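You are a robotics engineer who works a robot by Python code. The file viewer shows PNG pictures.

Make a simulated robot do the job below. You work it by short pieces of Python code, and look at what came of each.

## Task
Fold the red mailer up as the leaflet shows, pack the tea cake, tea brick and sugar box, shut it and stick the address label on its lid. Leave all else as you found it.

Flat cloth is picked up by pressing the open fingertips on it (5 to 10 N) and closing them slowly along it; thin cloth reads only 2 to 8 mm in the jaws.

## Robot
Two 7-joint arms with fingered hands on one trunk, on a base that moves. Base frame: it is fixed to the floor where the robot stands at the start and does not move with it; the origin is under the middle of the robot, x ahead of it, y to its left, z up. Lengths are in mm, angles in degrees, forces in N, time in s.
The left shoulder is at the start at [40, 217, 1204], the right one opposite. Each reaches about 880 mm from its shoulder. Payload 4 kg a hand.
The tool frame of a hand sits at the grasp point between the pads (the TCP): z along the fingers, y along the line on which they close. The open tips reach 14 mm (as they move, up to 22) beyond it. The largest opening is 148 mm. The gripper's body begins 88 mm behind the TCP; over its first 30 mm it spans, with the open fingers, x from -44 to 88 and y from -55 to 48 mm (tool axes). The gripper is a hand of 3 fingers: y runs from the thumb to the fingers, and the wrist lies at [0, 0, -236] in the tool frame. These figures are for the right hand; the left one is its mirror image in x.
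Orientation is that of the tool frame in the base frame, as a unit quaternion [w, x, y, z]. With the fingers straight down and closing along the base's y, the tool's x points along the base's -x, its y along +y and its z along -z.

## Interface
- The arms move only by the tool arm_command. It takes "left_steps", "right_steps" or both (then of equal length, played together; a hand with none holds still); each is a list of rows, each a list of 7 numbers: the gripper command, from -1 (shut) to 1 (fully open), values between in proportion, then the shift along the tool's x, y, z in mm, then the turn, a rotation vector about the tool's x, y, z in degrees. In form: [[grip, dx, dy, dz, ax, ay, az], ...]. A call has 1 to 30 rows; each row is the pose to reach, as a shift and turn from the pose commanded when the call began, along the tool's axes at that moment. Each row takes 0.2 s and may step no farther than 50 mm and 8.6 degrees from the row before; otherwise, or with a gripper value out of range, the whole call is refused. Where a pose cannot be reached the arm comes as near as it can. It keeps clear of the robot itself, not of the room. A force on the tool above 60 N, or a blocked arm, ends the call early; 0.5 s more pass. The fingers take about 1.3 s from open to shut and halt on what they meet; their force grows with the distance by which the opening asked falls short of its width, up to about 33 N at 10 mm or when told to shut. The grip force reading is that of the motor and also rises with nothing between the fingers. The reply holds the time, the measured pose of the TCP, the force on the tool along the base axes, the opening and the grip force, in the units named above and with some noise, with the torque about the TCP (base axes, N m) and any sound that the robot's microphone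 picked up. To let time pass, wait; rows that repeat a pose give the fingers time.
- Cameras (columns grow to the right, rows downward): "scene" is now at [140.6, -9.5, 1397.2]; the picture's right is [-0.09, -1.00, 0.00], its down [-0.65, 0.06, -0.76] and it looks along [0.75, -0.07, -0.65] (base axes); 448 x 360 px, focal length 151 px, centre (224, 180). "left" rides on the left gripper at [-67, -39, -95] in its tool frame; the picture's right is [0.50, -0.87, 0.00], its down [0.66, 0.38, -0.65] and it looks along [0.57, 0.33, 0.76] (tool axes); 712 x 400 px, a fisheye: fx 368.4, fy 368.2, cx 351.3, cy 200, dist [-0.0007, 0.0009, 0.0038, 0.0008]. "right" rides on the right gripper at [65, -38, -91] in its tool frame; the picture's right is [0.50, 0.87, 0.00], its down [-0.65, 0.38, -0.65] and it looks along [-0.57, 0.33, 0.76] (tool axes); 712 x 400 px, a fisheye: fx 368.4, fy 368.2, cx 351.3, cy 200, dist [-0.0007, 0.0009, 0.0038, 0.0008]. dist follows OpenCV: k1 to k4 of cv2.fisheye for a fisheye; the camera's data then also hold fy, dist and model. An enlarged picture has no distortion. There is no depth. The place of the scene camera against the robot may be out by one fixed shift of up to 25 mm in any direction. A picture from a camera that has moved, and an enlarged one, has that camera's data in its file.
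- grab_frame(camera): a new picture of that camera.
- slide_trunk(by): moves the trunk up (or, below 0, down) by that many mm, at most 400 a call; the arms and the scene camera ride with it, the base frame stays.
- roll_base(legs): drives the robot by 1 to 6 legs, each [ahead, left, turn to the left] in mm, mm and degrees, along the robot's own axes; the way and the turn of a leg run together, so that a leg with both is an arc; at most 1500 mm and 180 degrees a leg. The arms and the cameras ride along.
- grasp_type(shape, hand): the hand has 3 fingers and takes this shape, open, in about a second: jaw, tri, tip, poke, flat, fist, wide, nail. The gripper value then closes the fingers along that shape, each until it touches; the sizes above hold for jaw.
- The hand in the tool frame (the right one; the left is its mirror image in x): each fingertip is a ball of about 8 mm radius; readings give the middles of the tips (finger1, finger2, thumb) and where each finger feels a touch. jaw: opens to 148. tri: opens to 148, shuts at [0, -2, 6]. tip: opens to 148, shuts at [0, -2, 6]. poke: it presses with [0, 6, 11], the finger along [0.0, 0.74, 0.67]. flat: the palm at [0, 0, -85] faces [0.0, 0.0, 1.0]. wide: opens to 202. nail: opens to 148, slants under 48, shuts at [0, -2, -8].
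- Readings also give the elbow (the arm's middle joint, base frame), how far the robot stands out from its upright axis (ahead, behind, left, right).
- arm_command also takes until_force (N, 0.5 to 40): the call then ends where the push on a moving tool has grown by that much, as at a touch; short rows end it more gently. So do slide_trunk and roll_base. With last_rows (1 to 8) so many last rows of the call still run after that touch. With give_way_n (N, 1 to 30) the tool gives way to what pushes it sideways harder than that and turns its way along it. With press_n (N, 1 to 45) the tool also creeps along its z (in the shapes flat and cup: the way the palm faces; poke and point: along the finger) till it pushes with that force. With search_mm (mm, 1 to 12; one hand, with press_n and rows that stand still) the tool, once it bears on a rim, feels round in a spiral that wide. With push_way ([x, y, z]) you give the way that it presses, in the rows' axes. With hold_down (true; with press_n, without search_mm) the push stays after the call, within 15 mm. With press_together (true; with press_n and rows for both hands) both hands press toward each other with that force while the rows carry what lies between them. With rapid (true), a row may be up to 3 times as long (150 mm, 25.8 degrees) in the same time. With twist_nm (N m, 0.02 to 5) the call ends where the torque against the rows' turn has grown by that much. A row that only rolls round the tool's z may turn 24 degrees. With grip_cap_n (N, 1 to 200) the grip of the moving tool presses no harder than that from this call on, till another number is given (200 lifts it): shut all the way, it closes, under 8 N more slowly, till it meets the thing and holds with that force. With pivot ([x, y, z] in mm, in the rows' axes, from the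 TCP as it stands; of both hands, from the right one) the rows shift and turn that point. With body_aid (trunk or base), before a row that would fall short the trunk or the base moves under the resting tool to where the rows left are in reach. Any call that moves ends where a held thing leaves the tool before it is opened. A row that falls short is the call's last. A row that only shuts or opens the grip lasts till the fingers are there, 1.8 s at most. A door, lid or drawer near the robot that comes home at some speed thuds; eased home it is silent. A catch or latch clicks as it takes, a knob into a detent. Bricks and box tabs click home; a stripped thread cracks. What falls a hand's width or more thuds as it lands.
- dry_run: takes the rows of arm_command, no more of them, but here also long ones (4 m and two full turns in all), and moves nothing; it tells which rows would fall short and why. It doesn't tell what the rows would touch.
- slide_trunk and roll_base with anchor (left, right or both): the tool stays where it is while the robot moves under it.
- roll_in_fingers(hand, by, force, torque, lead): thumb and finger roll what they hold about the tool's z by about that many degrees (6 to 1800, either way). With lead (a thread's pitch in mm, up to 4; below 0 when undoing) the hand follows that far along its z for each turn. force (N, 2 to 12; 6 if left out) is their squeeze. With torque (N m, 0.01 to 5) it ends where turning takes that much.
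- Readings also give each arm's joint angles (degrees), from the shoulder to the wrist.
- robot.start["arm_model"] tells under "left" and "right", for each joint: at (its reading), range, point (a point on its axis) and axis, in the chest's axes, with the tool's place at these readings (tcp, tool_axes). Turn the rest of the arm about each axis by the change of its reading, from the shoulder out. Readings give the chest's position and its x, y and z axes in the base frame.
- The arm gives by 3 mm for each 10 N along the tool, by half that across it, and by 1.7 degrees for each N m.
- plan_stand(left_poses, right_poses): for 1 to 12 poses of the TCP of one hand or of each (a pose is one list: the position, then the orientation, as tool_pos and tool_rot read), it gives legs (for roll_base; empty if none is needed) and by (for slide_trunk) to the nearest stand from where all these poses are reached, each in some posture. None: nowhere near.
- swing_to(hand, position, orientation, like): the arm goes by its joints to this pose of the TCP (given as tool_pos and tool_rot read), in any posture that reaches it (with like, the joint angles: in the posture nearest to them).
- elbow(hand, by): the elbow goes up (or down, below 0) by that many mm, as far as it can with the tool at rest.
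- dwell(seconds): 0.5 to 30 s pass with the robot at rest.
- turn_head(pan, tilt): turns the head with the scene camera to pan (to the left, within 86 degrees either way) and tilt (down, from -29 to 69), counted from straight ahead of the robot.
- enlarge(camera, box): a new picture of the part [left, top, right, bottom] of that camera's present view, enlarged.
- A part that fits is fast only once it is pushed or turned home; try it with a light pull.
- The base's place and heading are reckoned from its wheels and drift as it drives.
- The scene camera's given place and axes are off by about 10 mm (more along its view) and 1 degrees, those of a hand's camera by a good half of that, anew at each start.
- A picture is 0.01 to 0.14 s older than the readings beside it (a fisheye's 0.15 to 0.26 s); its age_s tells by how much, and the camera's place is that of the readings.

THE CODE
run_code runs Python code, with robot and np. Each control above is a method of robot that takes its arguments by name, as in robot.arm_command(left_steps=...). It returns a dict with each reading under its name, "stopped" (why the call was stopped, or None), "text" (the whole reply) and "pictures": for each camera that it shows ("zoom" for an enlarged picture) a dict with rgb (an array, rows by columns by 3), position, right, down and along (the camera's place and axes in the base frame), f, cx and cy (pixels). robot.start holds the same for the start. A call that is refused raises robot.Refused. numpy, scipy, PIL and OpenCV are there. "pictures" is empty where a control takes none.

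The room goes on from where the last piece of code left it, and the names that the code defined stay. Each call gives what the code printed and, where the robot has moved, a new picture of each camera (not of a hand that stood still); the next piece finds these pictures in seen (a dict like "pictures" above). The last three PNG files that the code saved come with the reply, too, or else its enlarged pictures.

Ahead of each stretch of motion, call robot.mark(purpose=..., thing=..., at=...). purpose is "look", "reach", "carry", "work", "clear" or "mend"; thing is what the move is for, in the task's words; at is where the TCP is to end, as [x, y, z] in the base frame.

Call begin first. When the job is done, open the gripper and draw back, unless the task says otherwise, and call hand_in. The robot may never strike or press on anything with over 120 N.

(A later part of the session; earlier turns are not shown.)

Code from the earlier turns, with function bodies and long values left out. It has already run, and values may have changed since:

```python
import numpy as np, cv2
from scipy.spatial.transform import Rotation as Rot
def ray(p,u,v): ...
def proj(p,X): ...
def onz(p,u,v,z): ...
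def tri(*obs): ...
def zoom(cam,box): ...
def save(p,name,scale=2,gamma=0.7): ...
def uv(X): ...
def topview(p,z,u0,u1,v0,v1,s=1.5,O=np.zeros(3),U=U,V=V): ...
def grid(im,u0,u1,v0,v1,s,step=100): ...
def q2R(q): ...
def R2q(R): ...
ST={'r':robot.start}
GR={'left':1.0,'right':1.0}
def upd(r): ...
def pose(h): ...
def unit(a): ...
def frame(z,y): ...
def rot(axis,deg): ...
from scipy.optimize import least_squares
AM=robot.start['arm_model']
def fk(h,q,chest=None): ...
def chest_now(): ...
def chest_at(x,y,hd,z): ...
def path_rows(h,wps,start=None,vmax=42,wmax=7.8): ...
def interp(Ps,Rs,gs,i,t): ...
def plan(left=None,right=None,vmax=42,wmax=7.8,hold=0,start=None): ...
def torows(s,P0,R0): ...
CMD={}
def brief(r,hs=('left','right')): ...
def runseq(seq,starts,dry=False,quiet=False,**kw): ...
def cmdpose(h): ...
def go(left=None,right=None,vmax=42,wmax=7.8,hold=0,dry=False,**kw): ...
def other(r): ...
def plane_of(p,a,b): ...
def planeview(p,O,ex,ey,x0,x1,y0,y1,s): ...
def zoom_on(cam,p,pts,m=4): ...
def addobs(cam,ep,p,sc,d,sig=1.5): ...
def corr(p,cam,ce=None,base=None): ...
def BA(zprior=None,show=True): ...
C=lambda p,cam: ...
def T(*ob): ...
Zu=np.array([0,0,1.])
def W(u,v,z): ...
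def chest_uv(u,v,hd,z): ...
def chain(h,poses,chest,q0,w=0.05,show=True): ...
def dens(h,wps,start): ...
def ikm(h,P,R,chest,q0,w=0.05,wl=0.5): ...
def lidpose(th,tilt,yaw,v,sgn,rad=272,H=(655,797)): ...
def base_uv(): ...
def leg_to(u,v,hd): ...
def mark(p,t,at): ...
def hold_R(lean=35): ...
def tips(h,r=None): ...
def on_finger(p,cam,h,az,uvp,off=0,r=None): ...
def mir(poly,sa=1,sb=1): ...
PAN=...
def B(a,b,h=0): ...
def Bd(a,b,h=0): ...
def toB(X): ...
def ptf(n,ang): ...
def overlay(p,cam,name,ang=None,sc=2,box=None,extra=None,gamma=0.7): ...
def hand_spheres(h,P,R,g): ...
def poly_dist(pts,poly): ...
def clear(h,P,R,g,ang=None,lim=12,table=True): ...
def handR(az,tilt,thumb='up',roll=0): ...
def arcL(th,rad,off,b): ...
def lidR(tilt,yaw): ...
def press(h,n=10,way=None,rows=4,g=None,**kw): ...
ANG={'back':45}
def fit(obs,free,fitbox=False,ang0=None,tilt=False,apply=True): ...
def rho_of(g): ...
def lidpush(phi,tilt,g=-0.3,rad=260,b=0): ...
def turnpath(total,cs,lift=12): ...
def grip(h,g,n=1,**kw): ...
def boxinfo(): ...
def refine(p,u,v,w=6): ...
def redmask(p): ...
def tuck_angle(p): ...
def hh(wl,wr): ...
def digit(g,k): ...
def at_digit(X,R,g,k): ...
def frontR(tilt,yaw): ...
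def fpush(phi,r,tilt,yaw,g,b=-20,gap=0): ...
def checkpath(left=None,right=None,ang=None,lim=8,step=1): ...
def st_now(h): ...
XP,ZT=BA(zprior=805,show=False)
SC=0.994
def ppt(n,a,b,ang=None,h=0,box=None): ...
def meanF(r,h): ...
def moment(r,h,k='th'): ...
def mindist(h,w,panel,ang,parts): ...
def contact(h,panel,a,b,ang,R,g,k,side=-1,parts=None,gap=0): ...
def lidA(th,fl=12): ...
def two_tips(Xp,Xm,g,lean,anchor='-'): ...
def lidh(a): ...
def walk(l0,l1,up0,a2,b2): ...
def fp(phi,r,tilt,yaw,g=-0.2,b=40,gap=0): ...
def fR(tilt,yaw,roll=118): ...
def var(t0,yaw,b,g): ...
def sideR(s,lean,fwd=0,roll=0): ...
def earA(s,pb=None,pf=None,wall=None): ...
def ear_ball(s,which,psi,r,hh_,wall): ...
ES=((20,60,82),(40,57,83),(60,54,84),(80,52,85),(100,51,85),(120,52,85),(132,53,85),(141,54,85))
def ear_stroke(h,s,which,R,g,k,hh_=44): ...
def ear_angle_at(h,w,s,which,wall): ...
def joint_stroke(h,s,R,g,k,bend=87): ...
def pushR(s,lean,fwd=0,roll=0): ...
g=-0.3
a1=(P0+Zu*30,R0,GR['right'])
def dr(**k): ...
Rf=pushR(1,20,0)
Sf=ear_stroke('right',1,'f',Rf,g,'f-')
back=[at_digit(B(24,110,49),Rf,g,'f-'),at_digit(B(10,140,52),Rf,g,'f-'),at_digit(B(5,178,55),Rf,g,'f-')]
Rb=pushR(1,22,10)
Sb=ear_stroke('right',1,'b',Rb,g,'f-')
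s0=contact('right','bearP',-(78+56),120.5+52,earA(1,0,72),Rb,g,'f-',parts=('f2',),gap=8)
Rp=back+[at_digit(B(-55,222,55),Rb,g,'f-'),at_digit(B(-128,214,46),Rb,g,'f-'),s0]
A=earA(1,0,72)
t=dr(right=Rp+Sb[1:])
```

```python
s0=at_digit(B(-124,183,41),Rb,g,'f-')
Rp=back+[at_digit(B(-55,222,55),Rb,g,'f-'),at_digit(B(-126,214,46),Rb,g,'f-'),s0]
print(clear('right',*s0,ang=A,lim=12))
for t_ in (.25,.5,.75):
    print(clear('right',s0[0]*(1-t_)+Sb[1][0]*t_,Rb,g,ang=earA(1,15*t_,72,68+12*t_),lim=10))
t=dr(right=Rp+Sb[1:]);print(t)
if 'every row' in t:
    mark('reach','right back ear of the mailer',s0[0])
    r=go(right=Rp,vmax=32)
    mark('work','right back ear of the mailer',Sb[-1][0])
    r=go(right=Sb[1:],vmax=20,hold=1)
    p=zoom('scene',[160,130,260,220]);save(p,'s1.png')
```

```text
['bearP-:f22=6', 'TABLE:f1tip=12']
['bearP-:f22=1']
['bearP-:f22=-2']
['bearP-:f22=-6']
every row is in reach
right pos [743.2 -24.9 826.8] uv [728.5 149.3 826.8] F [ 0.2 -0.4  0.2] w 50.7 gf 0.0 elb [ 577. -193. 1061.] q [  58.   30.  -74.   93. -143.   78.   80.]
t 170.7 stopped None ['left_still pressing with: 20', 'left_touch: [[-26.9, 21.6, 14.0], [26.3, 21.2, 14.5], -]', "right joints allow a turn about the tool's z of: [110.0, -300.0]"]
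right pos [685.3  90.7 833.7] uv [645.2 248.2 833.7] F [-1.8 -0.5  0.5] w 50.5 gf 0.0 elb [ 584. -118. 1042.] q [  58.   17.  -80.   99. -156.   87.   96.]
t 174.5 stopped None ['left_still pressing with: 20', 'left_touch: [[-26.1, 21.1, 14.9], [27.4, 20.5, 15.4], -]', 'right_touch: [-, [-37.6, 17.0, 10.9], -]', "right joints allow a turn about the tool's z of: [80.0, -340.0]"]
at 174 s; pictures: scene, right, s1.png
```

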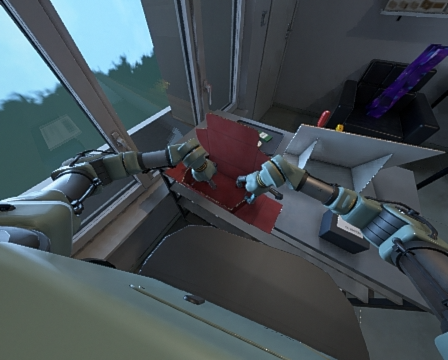

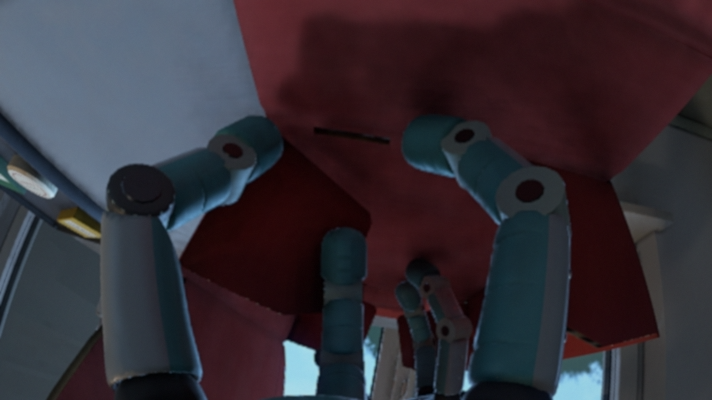

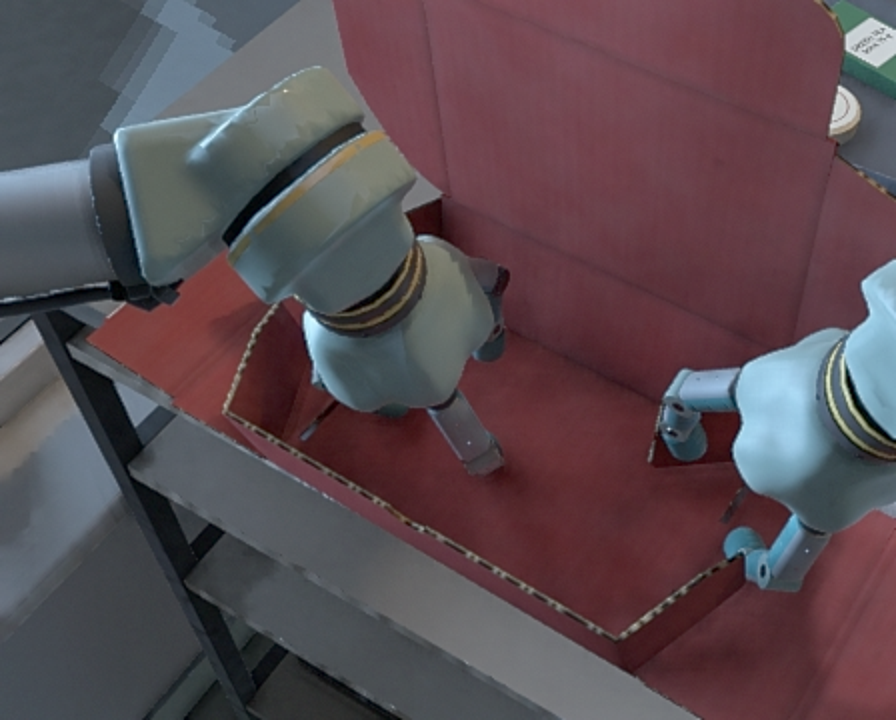

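```python
ang,box=fit([(p,'scene',2,[('front',152.3,-121,228,412),('front',152.3,121,620,638),('back',-155,-121,442,199),('fearP',148,168,703,578),('bearP',-81,191,650,465),('lid',-310,113,835,143)])],['front','back','fearP','bearP','lid'],ang0=dict(ANG,fearP=75,bearP=130),apply=False)
overlay(p,'scene','s1o.png',ang)
```

```text
{'front': 74.9, 'back': 82.7, 'fearP': 68.5, 'bearP': 139.7, 'lid': 9.4} box [] res [-0.9 -1.6  1.   0.8 -3.7 -2.  -0.4  0.3  2.4 -0.4  1.3  0.9]
at 174 s; pictures: s1o.png
```

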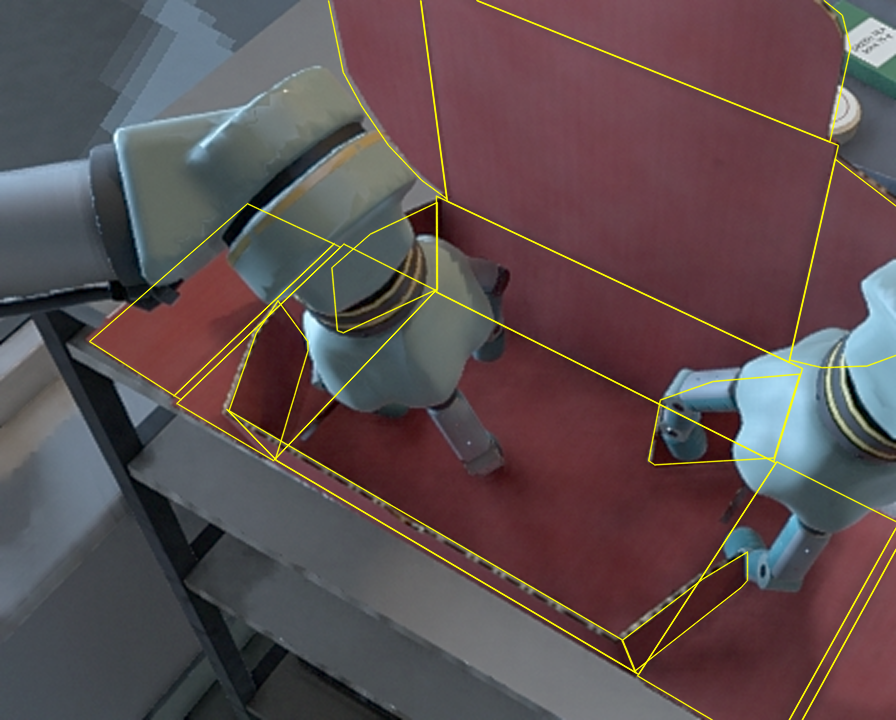

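```python
ANG.update(front=75,back=80,fearP=70,bearP=75,lid=11)
rel=[at_digit(B(-24,110,49),Rb,g,'f-'),at_digit(B(-10,140,52),Rb,g,'f-'),at_digit(B(0,178,57),Rb,g,'f-')]
def under(R,g,b,a=70):
    for h in np.arange(-10,-45,-1):
        w=at_digit(B(a,b,h),R,g,'f-')
        if mindist('right',w,'innerP',ANG,('f2',))>=1:return w,h
    return w,h
for lean,fwd,roll,g_ in ((0,30,-90,-0.1),(0,35,-90,-0.1),(10,35,-90,0),(0,30,-105,-0.1),(15,30,-105,0),(-10,30,-90,-0.1),(0,40,-75,0.1),(20,30,-120,0)):
    R=sideR(1,lean,fwd,roll);w,h=under(R,g_,260,71)
    pre=(w[0]+Bd(22,0,8),R,g_)
    print((lean,fwd,roll,g_),h,[toB(w[0]+R@digit(g_,k)).round().tolist() for k in ('th','f+')],clear('right',*w,lim=10))
    print('    ',dr(right=rel+[(pre[0]+Zu*55,R,g_),pre,w]))
print(ST['r']['text'])
```

```text
(0, 30, -90, -0.1) -20 [[17.0, 296.0, 11.0], [71.0, 332.0, -20.0]] ['innerP-:f22=1', 'TABLE:thtip=5']
     right hand would fall short: row 9, 10, 11, 12 (row 9: joint 3, 5 at its end (1 is at the shoulder); short by 20.0 mm and 7.0 degrees; another posture of the arm reaches the last pose; with body_aid t
(0, 35, -90, -0.1) -19 [[20.0, 296.0, 17.0], [71.0, 332.0, -19.0]] ['innerP-:f22=1']
     right hand would fall short: row 8, 9, 10, 11, 12, 13 (row 8: joint 3, 5 at its end (1 is at the shoulder); short by 18.0 mm and 7.0 degrees; another posture of the arm reaches the last pose; with bod
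(10, 35, -90, 0) -19 [[13.0, 299.0, 16.0], [65.0, 337.0, -28.0]] ['innerP-:f22=1']
     right hand would fall short: row 6, 7, 8, 9, 10, 11, 12 (row 6: joint 5 at its end (1 is at the shoulder); short by 19.0 mm and 8.0 degrees; another posture of the arm reaches the last pose; with body
(0, 30, -105, -0.1) -19 [[11.0, 279.0, 16.0], [55.0, 329.0, -10.0]] ['innerP-:f22=1', 'innerP+:thtip=8', 'TABLE:f1tip=9']
     right hand would fall short: row 12, 13, 14 (row 12: joint 3, 5 at its end (1 is at the shoulder); short by 28.0 mm and 0.0 degrees; another posture of the arm reaches the last pose; with body_aid the
(15, 30, -105, 0) -19 [[4.0, 280.0, 16.0], [45.0, 333.0, -23.0]] ['innerP-:f22=1', 'innerP+:thtip=8', 'TABLE:f1tip=-1']
     right hand would fall short: row 7, 8, 9, 10, 11, 12, 13, 14 (row 7: joint 5 at its end (1 is at the shoulder); short by 8.0 mm and 4.0 degrees; another posture of the arm reaches the last pose; with 
(-10, 30, -90, -0.1) -21 [[20.0, 295.0, 15.0], [76.0, 331.0, -12.0]] ['innerP-:f22=1', 'TABLE:thtip=9']
     every row is in reach
(0, 40, -75, 0.1) -19 [[25.0, 320.0, 19.0], [88.0, 341.0, -33.0]] ['innerP-:f22=1']
     right hand would fall short: row 6, 7, 8, 9, 10, 11, 12 (row 6: joint 5 at its end (1 is at the shoulder); short by 22.0 mm and 7.0 degrees; another posture of the arm reaches the last pose; with body
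(20, 30, -120, 0) -17 [[5.0, 260.0, 24.0], [27.0, 324.0, -14.0]] ['innerP-:f22=1', 'TABLE:f12=-9']
     right hand would fall short: row 7, 8, 9, 10, 11, 12, 13, 14, 15 (row 7: joint 5 at its end (1 is at the shoulder); short by 7.0 mm and 5.0 degrees; another posture of the arm reaches the last pose; w
clock: 174.5
left_tool_pos: [693.9, 267.9, 824.0]
left_tool_rot: [0.105, -0.602, 0.78, -0.135]
left_wrist_force: [-2.8, 0.4, 19.3]
left_still pressing with: 20
left_wrist_torque: [0.03, 0.37, -0.06]
left_width: 51.7
left_gripper_force: 0.1
left_shape: jaw
left_fingertips: [[-29.6, 16.8, 6.0], [28.5, 17.2, 6.3], [0.5, -34.4, 5.9]]
left_touch: [[-26.1, 21.1, 14.9], [27.4, 20.5, 15.4], -]
left_joint angles: [49.0, 46.3, -67.5, 110.0, -159.7, 91.4, 17.9]
left_elbow: [445.7, 511.4, 1060.6]
right_tool_pos: [685.3, 90.7, 833.7]
right_tool_rot: [0.184, -0.394, 0.895, 0.094]
right_wrist_force: [-1.8, -0.5, 0.5]
right_wrist_torque: [0.02, -0.01, 0.01]
right_width: 50.5
right_gripper_force: 0.0
right_shape: jaw
right_fingertips: [[29.0, 16.6, 6.1], [-30.1, 17.4, 7.2], [0.4, -34.1, 6.4]]
right_touch: [-, [-37.6, 17.0, 10.9], -]
right_joint angles: [58.1, 17.3, -79.5, 98.8, -156.3, 86.9, 95.6]
right_elbow: [540.3, -250.8, 1042.5]
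right joints allow a turn about the tool's z of: [80.0, -340.0]
trunk travel left (down, up): [-400.0, 106.0]
robot x, y, heading: [191.0, 43.8, -0.2]
stands out: [559.0, 276.0, 536.0, 358.0]
chest position: [193.4, 50.2, 1227.4]
chest axes: [[1.0, -0.0031, -0.0018], [0.0031, 1.0, -0.0003], [0.0018, 0.0003, 1.0]]
head pan, tilt: [17.9, 52.1]
at 174 s; pictures: scene
```

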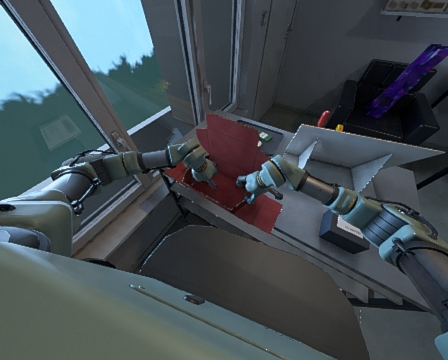

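```python
def chest_now():
    r=ST['r'];return (np.array(r['chest position']),np.array(r['chest axes']).T)
ch=chest_now();q0=np.array(ST['r']['right_joint angles'])
print(fk('right',q0,ch)[0],pose('right')[0])
R=sideR(1,0,32,-90);w,h=under(R,-0.1,260,71)
poses={'hook':w,'mid':at_digit(B(50,225,85),pushR(1,15,10),0,'f-'),'over':at_digit(B(0,75,88),pushR(1,30,0),0.1,'f-'),'pinch':at_digit(B(0,108,28),pushR(1,0,0),-0.7,'f-')}
def family(h,P,R,ch,q0,j=2,vals=None):
    out=[];lo,hi=np.array(AM[h]['range']).T;q=q0.copy()
    for v in vals:
        def f(x):
            p_,r_,_=fk(h,x,ch);return np.r_[(p_-P)*2,np.degrees(Rot.from_matrix(r_@R.T).as_rotvec())*6,(x[j]-v)*3]
        s=least_squares(f,q,max_nfev=60);q=s.x;out.append((q.copy(),np.linalg.norm(s.fun),uv(fk(h,q,ch)[2][3])))
    return out
for k,w_ in poses.items():
    print(k)
    for q,e,el in family('right',w_[0],w_[1],ch,q0,0,[40,55,70,85,100]):print('  ',q.round(),round(e,1),el.round())
```

```text
[682.   91.3 836.2] [685.3  90.7 833.7]
hook
   [  40.   26.  -89.  130. -229.  146.   45.] 0.0 [ 506. -188.  968.]
   [  55.   24. -106.  130. -213.  137.   69.] 0.0 [ 560. -165. 1024.]
   [  70.   18. -124.  130. -196.  124.   97.] 0.0 [ 600. -117. 1092.]
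   [  85.    3. -143.  130. -179.  104.  129.] 0.0 [ 614.  -29. 1173.]
   [ 100.  -33. -172.  130. -169.   69.  186.] 0.0 [ 511.  157. 1253.]
mid
   [  40.   30.  -57.  134. -183.  133.   73.] 0.0 [ 516. -211.  986.]
   [  55.   35.  -76.  134. -166.  113.   97.] 0.0 [ 559. -230. 1054.]
   [  70.   36.  -94.  134. -157.   96.  114.] 0.0 [ 590. -228. 1120.]
   [  85.   33. -113.  134. -151.   80.  130.] 0.0 [ 611. -208. 1190.]
   [ 100.   25. -132.  134. -150.   62.  151.] 0.0 [ 621. -160. 1268.]
over
   [  40.   13.  -49.  105. -165.  108.   73.] 0.0 [ 515. -110.  965.]
   [  55.   21.  -71.  105. -145.   85.   95.] 0.0 [ 570. -144. 1036.]
   [  70.   23.  -92.  105. -132.   65.  111.] 0.0 [ 605. -147. 1109.]
   [  85.   20. -113.  105. -123.   45.  127.] 0.0 [ 624. -126. 1187.]
   [ 100.   10. -135.  105. -121.   21.  152.] 0.0 [ 622.  -70. 1271.]
pinch
   [  40.   -7.  -44.   86. -229.  164.   22.] 0.0 [487.  12. 967.]
   [  55.    3.  -69.   86. -174.  130.   69.] 0.0 [ 557.  -30. 1028.]
   [  70.    6.  -91.   86. -142.  104.   93.] 0.0 [ 597.  -36. 1103.]
   [  85.    3. -113.   86. -116.   79.  107.] 0.0 [ 612.  -15. 1186.]
   [ 100.   -8. -138.   86.  -84.   50.  112.] 0.0 [ 591.   42. 1270.]
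at 174 s; pictures: none, as the robot has not moved
```

```python
from scipy.optimize import minimize
def side_pts(s,x):
    n='P' if s>0 else 'M';A=dict(ANG);A.update({'side'+n:x[0],'spine'+n:x[1],'inner'+n:x[2]});return n,A
def sim_side(h,s,ws,thr=0,x0=(0,0,0),show=True,step=6):
    # quasi-static, frictionless; tracks the side of each sphere by small steps
    x=np.array(x0,float);out=[];n='P' if s>0 else 'M'
    seq=[];
    for i in range(len(ws)-1):
        N=max(1,int(np.ceil(max(np.linalg.norm(ws[i+1][0]-ws[i][0])/step,np.degrees(Rot.from_matrix(ws[i+1][1]@ws[i][1].T).magnitude())/3,abs(ws[i+1][2]-ws[i][2])*37/3))))
        for k in range(1,N+1):
            t=k/N;R=Rot.from_rotvec(Rot.from_matrix(ws[i+1][1]@ws[i][1].T).as_rotvec()*t).as_matrix()@ws[i][1]
            seq.append((i+1,k==N,(ws[i][0]*(1-t)+ws[i+1][0]*t,R,ws[i][2]*(1-t)+ws[i+1][2]*t)))
    for i,last,w in seq:
        S=[q for q in hand_spheres(h,*w)];X=np.array([toB(q[1]) for q in S])/SC;rad=np.array([q[2] for q in S])
        def pen(x):
            _,A=side_pts(s,x);D=[]
            for pn in ('side','inner'):
                Rn,t=ptf(pn+n,A);D.append(poly_dist((X-t)@Rn,PAN[pn+n][3])-rad)
            return np.array(D)
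        def res(y):
            return np.r_[np.sqrt(0.5)*(y+np.array([18,18+2*thr,18+2*thr]))*0.02,np.minimum(0,pen(y)).ravel()*3,(y-x)*0.01]
        for it in range(2):
            lo=np.maximum(0,x-12);hi=np.minimum([91,95,95],x+25)
            x=least_squares(res,np.clip(x,lo+1e-3,hi-1e-3),bounds=(lo,hi),max_nfev=15,diff_step=1e-3,x_scale=10).x
        if last:
            D=pen(x);k=np.unravel_index(D.argmin(),D.shape);_,A=side_pts(s,x)
            oth=[c for c in clear(h,*w,ang=A,lim=5) if not c.startswith(('side'+n,'spine'+n,'inner'+n))]
            if show:print(i,x.round(),('side','inner')[k[0]],S[k[1]][0],round(D.min(),1),oth)
            out.append(x.copy())
    return out
def side_path(s,k):
    R=lambda lean,fwd,roll:sideR(s,lean,fwd,roll*s)
    L=[(71,260,-21,-0.1,-12,30,-90),(68,258,10,-0.1,-10,27,-85),(60,245,42,-0.1,-3,20,-75),(48,215,72,-0.1,8,12,-65),(32,175,98,-0.1,18,5,-60),(15,135,112,-0.05,26,0,-60),(5,100,112,0.05,30,0,-60),(0,76,90,0.2,30,0,-60)]
    return [at_digit(B(a,s*b,h_),R(l,f,r_),g_,k) for a,b,h_,g_,l,f,r_ in L]
SP=side_path(1,'f-')
ANG.update(fearP=88,bearP=88)
for thr in (0,40):
    print('thr',thr);sim_side('right',1,SP,thr)
ANG.update(fearP=70,bearP=75)
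pre=(SP[0][0]+Bd(24,0,6),SP[0][1],-0.1)
print(dr(right=rel+[(pre[0]+Zu*55,pre[1],-0.1),pre]+SP))
```

```text
thr 0
1 [10.  8.  8.] inner f21 -0.0 []
2 [23. 23. 23.] inner f21 0.0 []
3 [28. 30. 30.] inner f21 -0.0 []
4 [0. 0. 0.] inner f1tip 68.2 []
5 [0. 0. 0.] side thtip 76.1 []
6 [0. 0. 0.] side thtip 69.3 []
7 [0. 0. 0.] side thtip 43.0 []
thr 40
1 [13.  5.  5.] inner f21 -0.0 []
2 [29. 17. 17.] inner f21 -0.0 []
3 [43. 18. 18.] inner f21 -0.0 []
4 [8. 0. 0.] inner f1tip 51.1 []
5 [0. 0. 0.] side thtip 76.1 []
6 [0. 0. 0.] side thtip 69.3 []
7 [0. 0. 0.] side thtip 43.0 []
every row is in reach
at 174 s; pictures: scene
```

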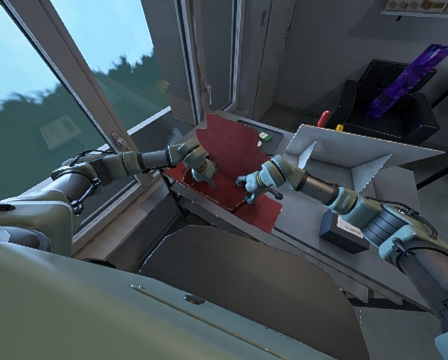

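```python
def roll_pose(s,k,gam,ho,r=48,a=0,bo=133.5,roll=-60,fwd=0):
    c,sn=np.cos(np.radians(gam)),np.sin(np.radians(gam));b=117-r*c-10.4*sn;h_=76-r*sn+10.4*c
    d=np.hypot(bo-b,h_-ho);rho=d/1.5;lean=np.degrees(np.arctan2(h_-ho,bo-b))
    return at_digit(B(a,s*b,h_),sideR(s,lean,fwd,roll*s),(rho-8)/37-1,k)
def side_path(s,k):
    R=lambda lean,fwd,roll:sideR(s,lean,fwd,roll*s)
    L=[(71,260,-21,-0.1,-12,30,-90),(69,256,4,-0.1,-10,28,-87),(61,240,24,-0.1,-3,20,-78),(50,205,38,-0.1,8,12,-66),(36,172,48,-0.1,17,6,-60),(20,148,57,-0.1,23,2,-60),(8,135,64,-0.1,27,0,-60),(3,124,96,0,29,0,-60),(0,100,106,0.05,29,0,-60),(0,80,99,0.1,29,0,-60)]
    return [at_digit(B(a,s*b,h_),R(l,f,r_),g_,k) for a,b,h_,g_,l,f,r_ in L]
SP=side_path(1,'f-');RP=[roll_pose(1,'f-',gm,ho) for gm,ho in ((0,52),(15,47),(30,42),(45,37),(60,33),(75,30),(88,28))]
print([round(w[2],2) for w in RP])
ANG.update(fearP=88,bearP=88)
for thr in (0,40):
    print('thr',thr);sim_side('right',1,SP+RP,thr)
ANG.update(fearP=70,bearP=75)
print(dr(right=rel+[(pre[0]+Zu*55,pre[1],-0.1),pre]+SP+RP))
print([hh(st_now('left'),w)[0] for w in RP])
```

```text
[np.float64(0.1), np.float64(0.06), np.float64(-0.03), np.float64(-0.15), np.float64(-0.32), np.float64(-0.51), np.float64(-0.7)]
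thr 0
1 [9. 6. 5.] inner f22 -0.0 []
2 [22. 22. 21.] inner f21 -0.0 []
3 [33. 32. 32.] inner f21 -0.0 []
4 [62. 33.  0.] inner f22 -0.0 []
5 [78. 27.  4.] side f22 -0.0 []
6 [88.  4.  2.] side f22 -0.0 []
7 [91. 21.  0.] inner f2tip -0.0 []
8 [91. 38. 14.] inner f2tip -0.0 []
9 [91. 50. 24.] inner f2tip -0.0 []
10 [91. 59. 33.] inner f2tip -0.0 ['fearP-:f1tip=1', 'bearP-:thtip=1']
11 [91. 66. 41.] inner f2tip -0.0 ['fearP-:f1tip=1', 'bearP-:thtip=1']
12 [91. 73. 48.] inner f2tip -0.0 ['fearP-:f1tip=1', 'bearP-:thtip=1']
13 [88. 79. 57.] inner f2tip -0.0 ['fearP-:f1tip=1', 'bearP-:thtip=1']
14 [88. 84. 66.] side f1tip -0.0 ['fearP-:f1tip=1', 'bearP-:thtip=1']
15 [87. 88. 76.] inner f2tip -0.0 ['fearP-:f1tip=0', 'bearP-:thtip=1']
16 [87. 91. 86.] side f1tip -0.0 ['fearP-:f1tip=0', 'bearP-:thtip=0']
thr 40
1 [10.  4.  4.] inner f22 -0.0 []
2 [31. 10.  9.] inner f21 -0.0 []
3 [50. 13.  7.] inner f21 -0.0 []
4 [68.  7.  1.] inner f21 -0.0 []
5 [80.  2.  0.] inner f21 -0.0 []
6 [88.  4.  2.] side f22 -0.0 []
7 [91. 21.  0.] inner f2tip -0.0 []
8 [91. 37. 15.] inner f2tip -0.0 []
9 [91. 49. 26.] inner f2tip -0.0 []
10 [91. 58. 34.] inner f2tip -0.0 ['fearP-:f1tip=1', 'bearP-:thtip=1']
11 [91. 65. 42.] inner f2tip -0.0 ['fearP-:f1tip=1', 'bearP-:thtip=1']
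12 [91. 72. 49.] inner f2tip -0.0 ['fearP-:f1tip=1', 'bearP-:thtip=1']
13 [89. 79. 57.] inner f2tip -0.0 ['fearP-:f1tip=1', 'bearP-:thtip=1']
14 [88. 84. 66.] inner f2tip -0.0 ['fearP-:f1tip=1', 'bearP-:thtip=1']
15 [87. 88. 76.] inner f2tip -0.0 ['fearP-:f1tip=0', 'bearP-:thtip=1']
16 [87. 91. 86.] side f1tip -0.0 ['fearP-:f1tip=0', 'bearP-:thtip=0']
every row is in reach
[72, 67, 66, 67, 69, 71, 74]
at 174 s; pictures: scene
```

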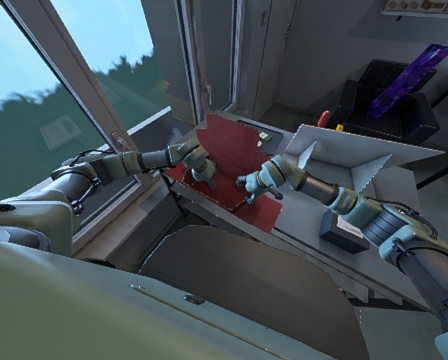

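```python
pre=(SP[0][0]+Bd(22,0,6),SP[0][1],-0.1)
via=at_digit(B(70,238,45),sideR(1,2,22,-78),-0.15,'f-')
Rp=rel+[via,pre,SP[0]]
checkpath(right=Rp,lim=5)
t=dr(right=Rp);print(t)
if 'every row' in t:
    mark('reach','right side wall of the mailer',SP[0][0])
    r=go(right=Rp,vmax=32)
    print([toB(x) for x in tips('right')])
    p=zoom('scene',[160,130,280,230]);save(p,'s1.png');overlay(p,'scene','s1o.png')
```

```text
14 steps
   (0, ['r:fearP-:f12=3', 'r:bearP-:f1tip=-5'])
   (3, ['r:bearP+:f2tip=-5'])
   (11, ['r:innerP+:f2tip=4'])
   (13, ['r:innerP-:f22=1'])
every row is in reach
right pos [545.2 -54.9 792.8] uv [543.   73.9 792.8] F [-0.1  0.6 -0.5] w 65.3 gf 0.0 elb [ 606.    5. 1174.] q [  85.   -2. -141.  124. -164.  104.  127.]
t 177.7 stopped None ['left_still pressing with: 20', 'left_touch: [[-29.8, 21.2, 14.8], [30.4, 21.2, 15.5], -]', "right joints allow a turn about the tool's z of: [40.0, -300.0]"]
[array([ 76.8, 331.4, -21.8]), array([ 70.4, 261.2, -31.7]), array([ 19.7, 296.9,   4.6])]
at 178 s; pictures: scene, right, s1.png, s1o.png
```

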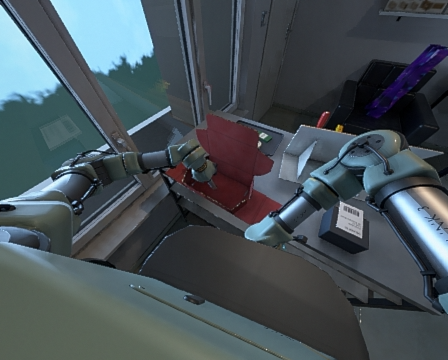

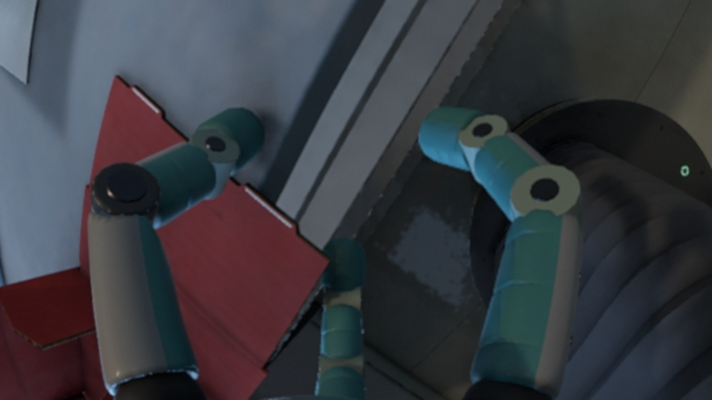

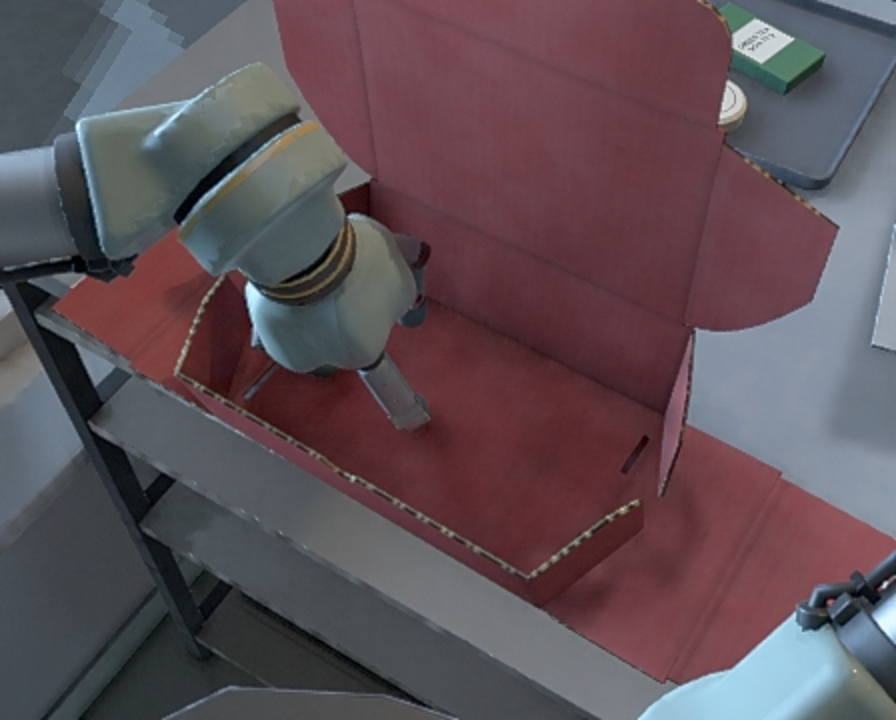

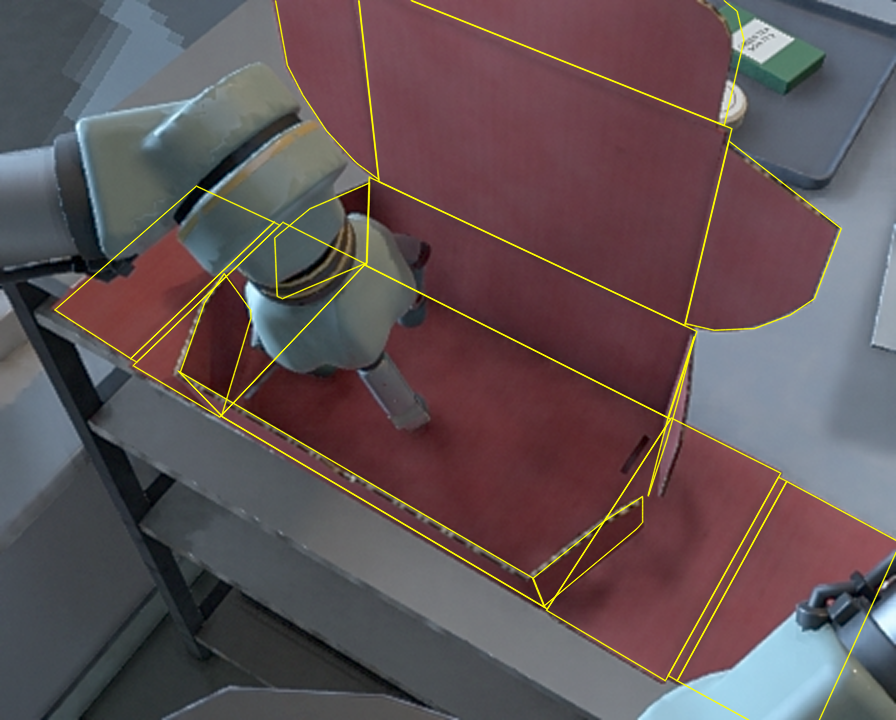

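```python
pr=seen['right'];overlay(pr,'right','r1o.png',extra=tips('right'))
print(toB(C(pr,'right')['position']))
P,R=pose('right');print(toB(P),toB(SP[0][0]),np.degrees(Rot.from_matrix(R@SP[0][1].T).as_rotvec()))
q=C(pr,'right')
for px in ((328,262),(116,76),(262,366)):
    print(toB(onz(q,px[0],px[1],ZT)) if 'onz' in globals() else 0)
print(clear('right',P,R,-0.1,lim=12))
```

```text
[ 85.5 350.4 110.2]
[ 58.7 295.8 -11.4] [ 59.5 294.1   0.1] [-0.2 -0.2  0.1]
[ 72.4 272.9   0. ]
[-70.8 272.7   0. ]
[ 75.5 197.9   0. ]
['innerP-:f21=7', 'innerP+:thtip=10', 'TABLE:thtip=-1']
at 178 s; pictures: r1o.png
```

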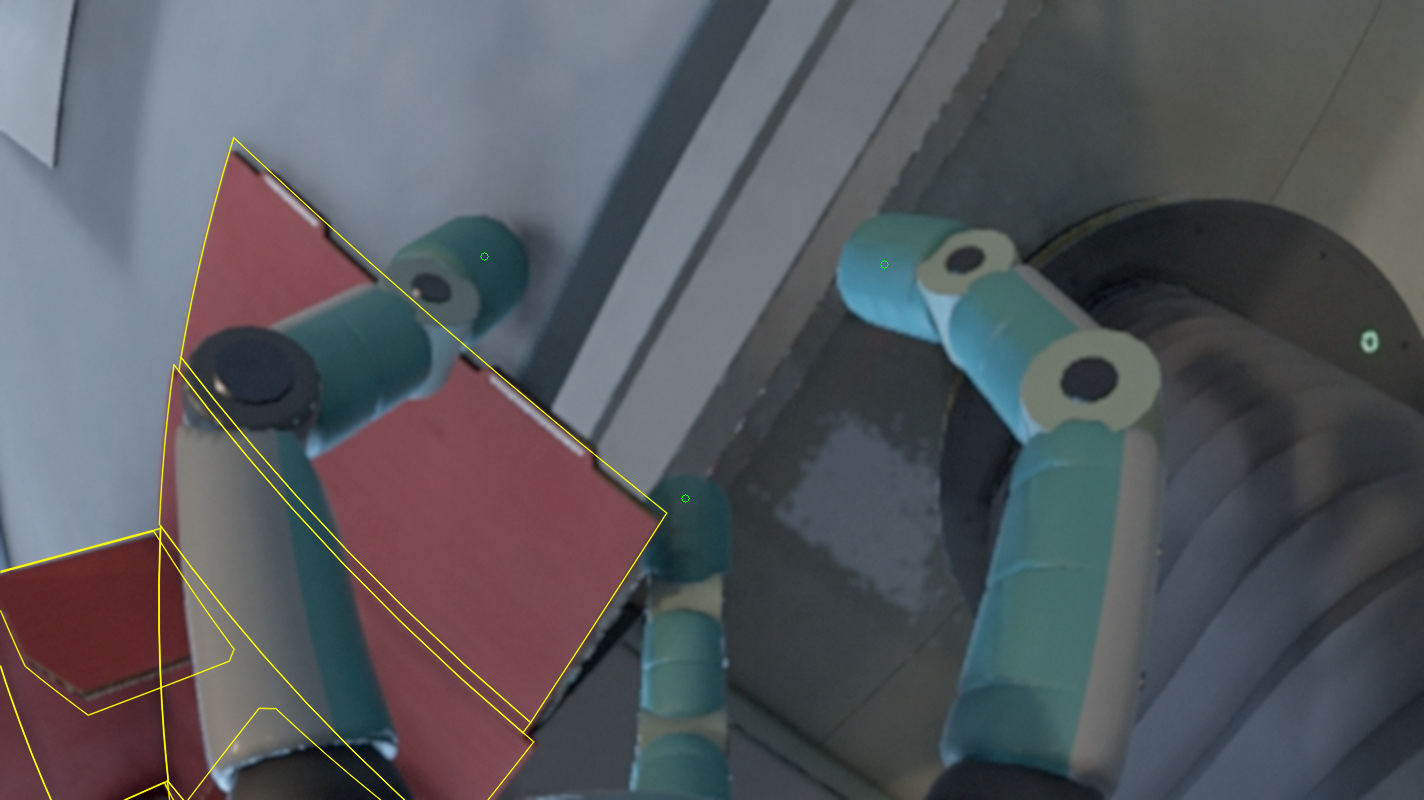

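```python
print(ST['r']['text'])
d=robot.dry_run(right_steps=[[-0.1,0,0,0,0,0,0]]);print(d['text']);print(np.array(tips('right')))
```

```text
clock: 177.7
left_tool_pos: [694.9, 267.7, 825.5]
left_tool_rot: [0.106, -0.602, 0.78, -0.136]
left_wrist_force: [-1.6, 2.0, 19.5]
left_still pressing with: 20
left_wrist_torque: [0.07, 0.33, -0.01]
left_width: 53.5
left_gripper_force: 0.0
left_shape: jaw
left_fingertips: [[-31.9, 17.5, 5.8], [33.8, 17.0, 6.9], [0.5, -34.4, 5.9]]
left_touch: [[-29.8, 21.2, 14.8], [30.4, 21.2, 15.5], -]
left_joint angles: [48.7, 46.2, -67.5, 109.7, -159.8, 91.1, 17.9]
left_elbow: [445.4, 510.5, 1061.2]
right_tool_pos: [545.2, -54.9, 792.8]
right_tool_rot: [0.092, -0.57, 0.774, -0.263]
right_wrist_force: [-0.1, 0.6, -0.5]
right_wrist_torque: [0.01, -0.01, -0.01]
right_width: 65.3
right_gripper_force: 0.0
right_shape: jaw
right_fingertips: [[35.0, 21.0, 6.1], [-36.1, 20.3, 5.0], [0.1, -41.7, 6.2]]
right_joint angles: [84.7, -2.4, -141.3, 123.6, -163.6, 103.6, 127.3]
right_elbow: [590.6, -136.7, 1173.5]
right joints allow a turn about the tool's z of: [40.0, -300.0]
trunk travel left (down, up): [-400.0, 106.0]
robot x, y, heading: [190.2, 46.2, -0.1]
stands out: [559.0, 276.0, 536.0, 279.0]
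chest position: [193.5, 49.5, 1231.2]
chest axes: [[1.0, -0.0032, -0.0017], [0.0032, 1.0, -0.0005], [0.0017, 0.0005, 1.0]]
head pan, tilt: [17.9, 52.1]
every row is in reach
right fingertips at the last pose, as now bent (base frame): [[517.0, -84.0, 783.0], [541.0, -19.0, 772.0], [581.0, -65.0, 809.0]]
[[518.7 -84.8 782.4]
 [542.6 -18.5 772.5]
 [582.6 -65.8 808.9]]
at 178 s; pictures: scene
```

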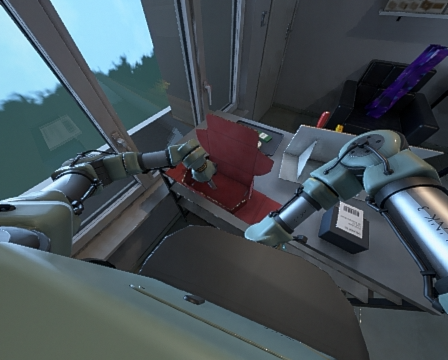

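```python
import re,json
def sync(h,show=True):
    d=robot.dry_run(**{h+'_steps':[[GR[h],0,0,0,0,0,0]]});m=re.search(r'base frame\): (\[\[.*?\]\])',d['text'])
    T_=np.array(json.loads(m.group(1)));off=(T_-np.array(tips(h))).mean(0);P,R=pose(h)
    if np.linalg.norm(off)<2.5:off=off*0
    CMD[h]=(P+off,R)
    if show:print('sync',h,off)
def cmdpose(h):
    P,R=pose(h)
    if h in CMD and np.linalg.norm(CMD[h][0]-P)<25:return CMD[h]
    return P,R
sync('right')
t=dr(right=SP[1:7]);print(t)
if 'every row' in t:
    mark('work','right side wall of the mailer',SP[6][0])
    r=go(right=SP[1:7],vmax=18,wmax=6)
    print([toB(x) for x in tips('right')])
    p=zoom('scene',[160,130,280,230]);save(p,'s1.png')
```

```text
sync right [-0.  0.  0.]
every row is in reach
right pos [622.8  48.4 857. ] uv [594.3 192.5 857. ] F [-4.6 -2.8  2. ] w 66.5 gf 0.1 elb [ 615. -181. 1149.] q [  78.   29. -105.  113. -131.   57.  121.]
t 181.6 stopped None ['left_still pressing with: 20', 'left_touch: [[-25.2, 19.9, 15.3], [24.3, 20.9, 15.1], -]', 'right_touch: [[34.8, 16.9, -71.9], -, [-6.3, -42.0, -70.3]]', "right joints allow a turn about the tool's z of: [100.0, -350.0]"]
[array([ 46.4, 192.6,  37.2]), array([  8.9, 137.2,  67. ]), array([-26.4, 192.3,  37.6])]
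at 182 s; pictures: scene, right, left, s1.png
```

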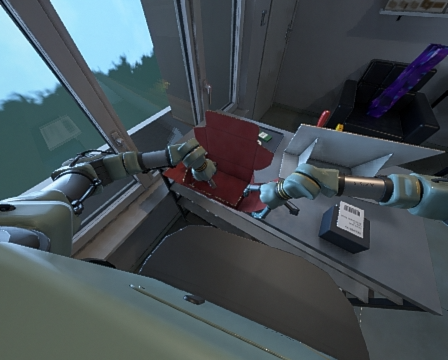

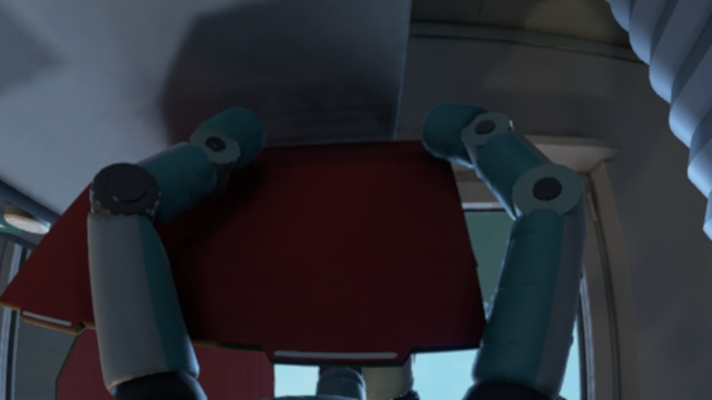

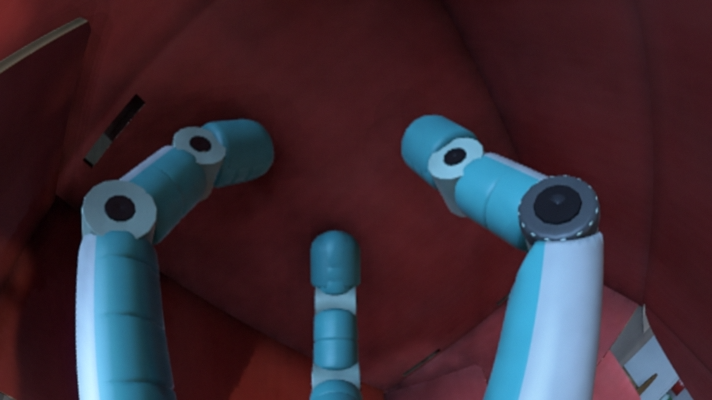

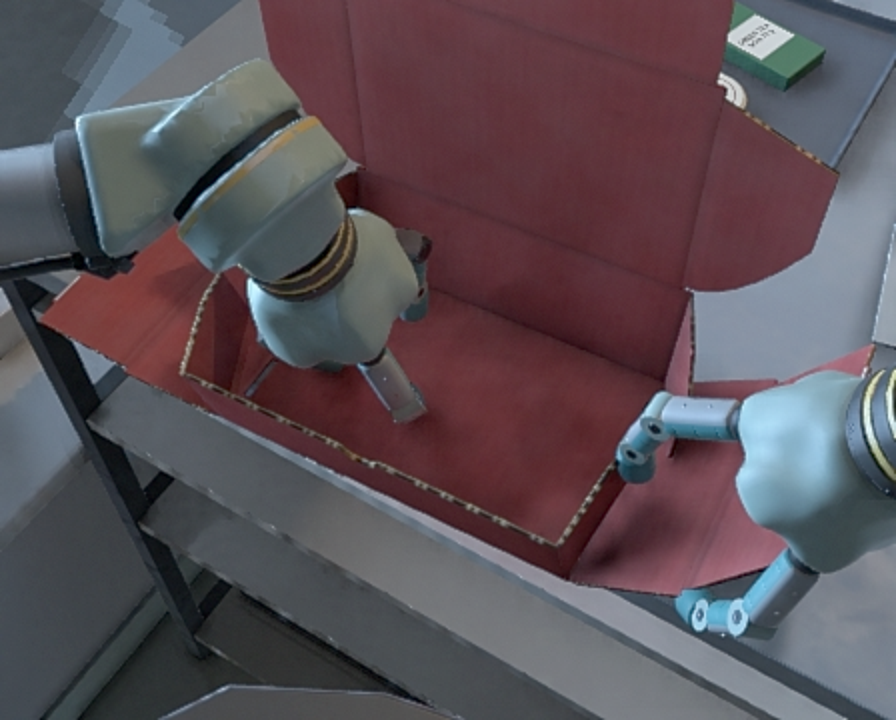

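```python
p=zoom('scene',[160,130,280,230]);pr=seen['right']
A0=dict(ANG,sideP=20,spineP=10,innerP=10)
obs=[(p,'scene',2,[('front',152.3,-121,182,372),('front',152.3,121,558,545),('base',78,122.5,571,580),('back',-155,-121,358,168),('back',-155,121,692,291),('base',-78,122.5,665,381),('innerM',73,-278,42,322),('flapP',-277,178,837,172),('flapP',-223,178,812,253),('sideP',79,198.5,678,592),('sideP',-79,198.5,775,378),('innerP',-73,278,870,346),('bearP',-81,191,671,457)]),
     (pr,'right',1,[('innerP',-73,278,-3,303),('innerP',73,278,484,345)])]
ang,box=fit(obs,['front','back','lid','sideP','spineP','innerP','bearP'],fitbox=True,ang0=A0)
boxinfo();overlay(p,'scene','s1o.png');overlay(pr,'right','r1o.png',extra=tips('right'))
print([toB(x) for x in tips('right')],[toB(x) for x in tips('left')])
```

```text
{'front': 74.8, 'back': 77.4, 'lid': 12.8, 'sideP': 36.1, 'spineP': -25.8, 'innerP': 50.0, 'bearP': 68.3} box [11.2  1.3  5.2] res [-0.4 -0.5  0.9  0.7 -1.4 -1.2 -2.1 -2.7  1.2  0.6  2.3  2.4 -1.4 -0.2  0.8  1.8  0.1 -2.8  0.4 -0.2 -0.8  0.4  0.3 -0.4 -0.1  0.6  0.1 -0.8 -0.4
  0.6]
box centre [617.7 372.4 804.2] yaw(a from -u) 4.1 up [0.0, 0.0, 1.0]
[array([ 74.3, 190.8,  37.2]), array([ 32.1, 139. ,  67. ]), array([  1.9, 197.1,  37.6])] [array([  8.1, -79.1,   7.5]), array([ 13.4, -24.8,   7.3]), array([-36.9, -46.5,  25.5])]
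at 182 s; pictures: s1o.png, r1o.png
```

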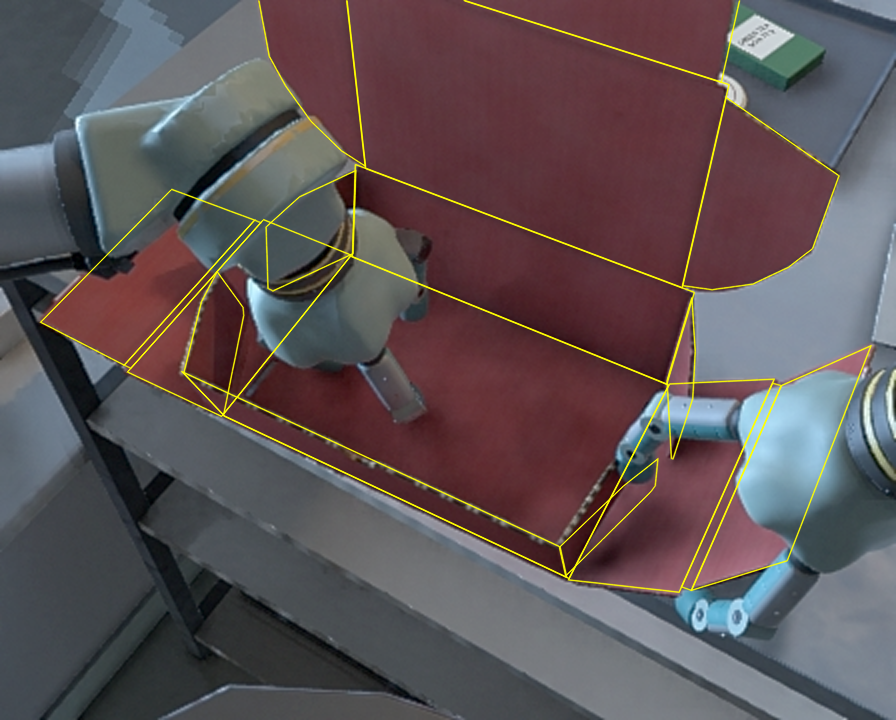

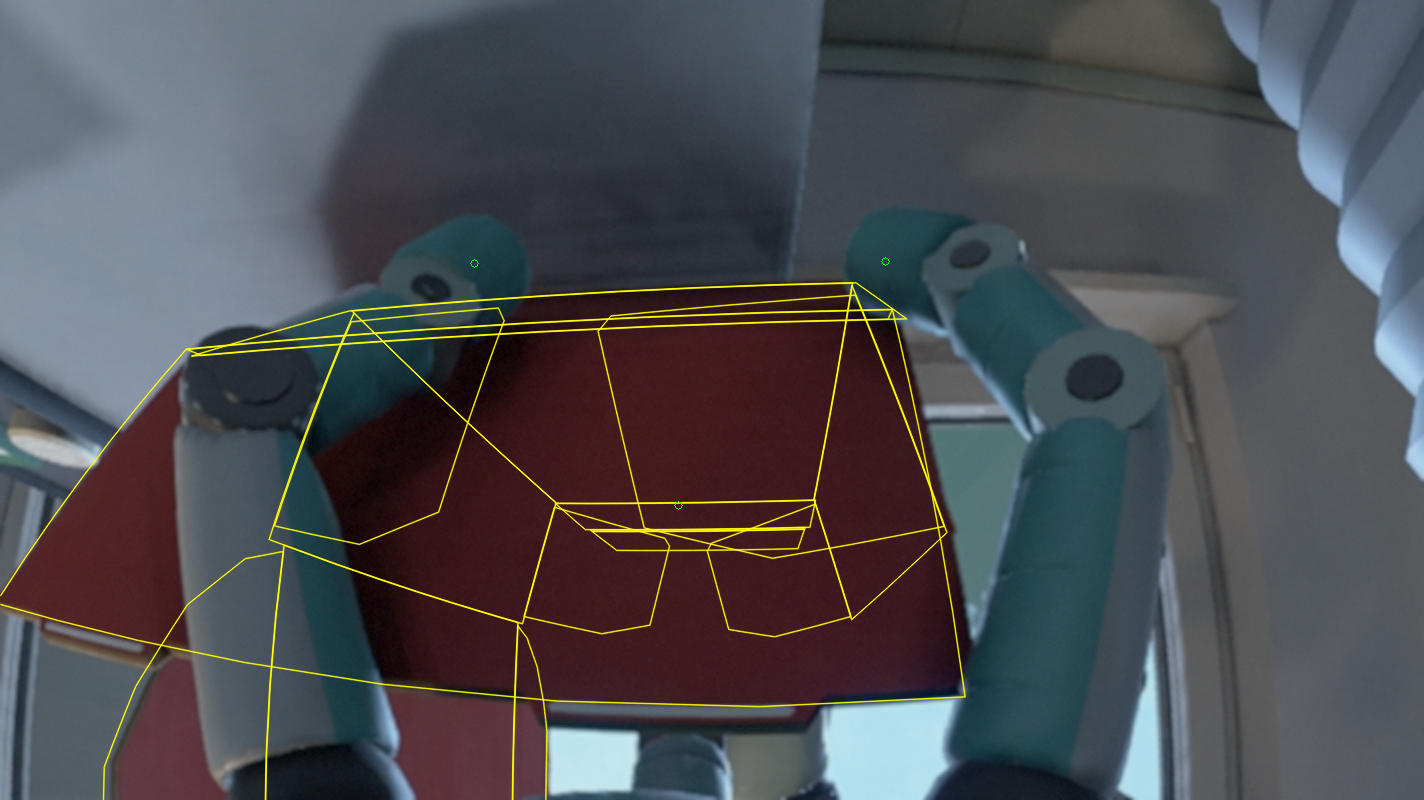

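```python
ANG.update(spineP=12,innerP=12,sideP=35,fearP=80)
P,R=cmdpose('right');R27=pushR(1,28,0)
m1=(P-R[:,2]*45+Bd(5,0,0),R,-0.1);m2=at_digit(B(25,190,150),R27,-0.1,'f-');m3=at_digit(B(15,262,128),R27,-0.1,'f-');m4=at_digit(B(10,272,80),R27,-0.1,'f-');m5=at_digit(B(8,252,48),R27,-0.1,'f-')
def wall_path(s,k):
    L=[(8,215,47,-0.1,28),(8,180,52,-0.1,28),(6,150,59,-0.1,28),(4,135,64,-0.1,28),(2,124,96,0,29),(0,100,106,0.05,29),(0,80,99,0.1,29)]
    return [at_digit(B(a,s*b,h_),pushR(s,l,0),g_,k) for a,b,h_,g_,l in L]
WP=wall_path(1,'f-');RP=[roll_pose(1,'f-',gm,ho) for gm,ho in ((0,52),(15,47),(30,42),(45,37),(60,33),(75,30),(88,28))]
for A in (dict(ANG,sideP=30,spineP=10,innerP=10),dict(ANG,sideP=20,spineP=6,innerP=6)):
    print([clear('right',*w,ang=A,lim=8) for w in (m1,m2,m3,m4,m5)])
def sim2(h,s,ws,thr,x0):
    return sim_side(h,s,ws,thr,x0=x0,step=5)
sim2('right',1,[m5]+WP[:4],0,(38,15,15))
print(dr(right=[m1,m2,m3,m4,m5]+WP+RP))
```

```text
[['innerP+:f1tip=2', 'innerP+:th2=-6'], [], [], [], ['innerP-:f21=7']]
[[], [], [], ['innerP+:f2tip=7'], ['innerP+:f22=-9']]
1 [32. 18. 19.] inner f21 -0.0 []
2 [51. 25. 17.] inner f22 -0.0 []
3 [76. 20.  0.] side f22 -0.0 []
4 [88.  4.  1.] side f22 -0.0 []
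every row is in reach
at 182 s; pictures: scene
```

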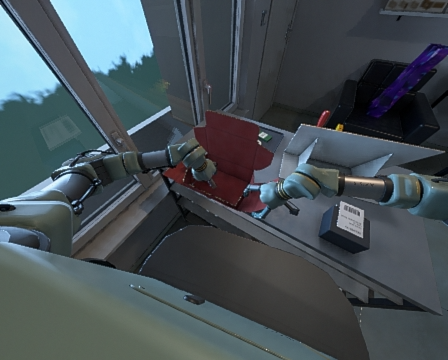

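```python
m3=at_digit(B(15,270,128),R27,-0.1,'f-')
mark('mend','right side wall of the mailer',m3[0])
r=go(right=[m1,m2,m3],vmax=30)
p=zoom('scene',[160,130,280,230]);save(p,'s1.png')
```

```text
right pos [622.5 -84.3 918. ] uv [625.   63.3 918. ] F [-0.1  0.3  0.4] w 66.4 gf 0.1 elb [ 568. -309. 1206.] q [  86.   51. -106.  119. -109.   56.   91.]
t 184.4 stopped None ['left_still pressing with: 20', 'left_touch: [[-25.0, 21.1, 14.7], [24.7, 20.9, 15.2], -]', "right joints allow a turn about the tool's z of: [90.0, -270.0]"]
at 184 s; pictures: scene, right, s1.png
```

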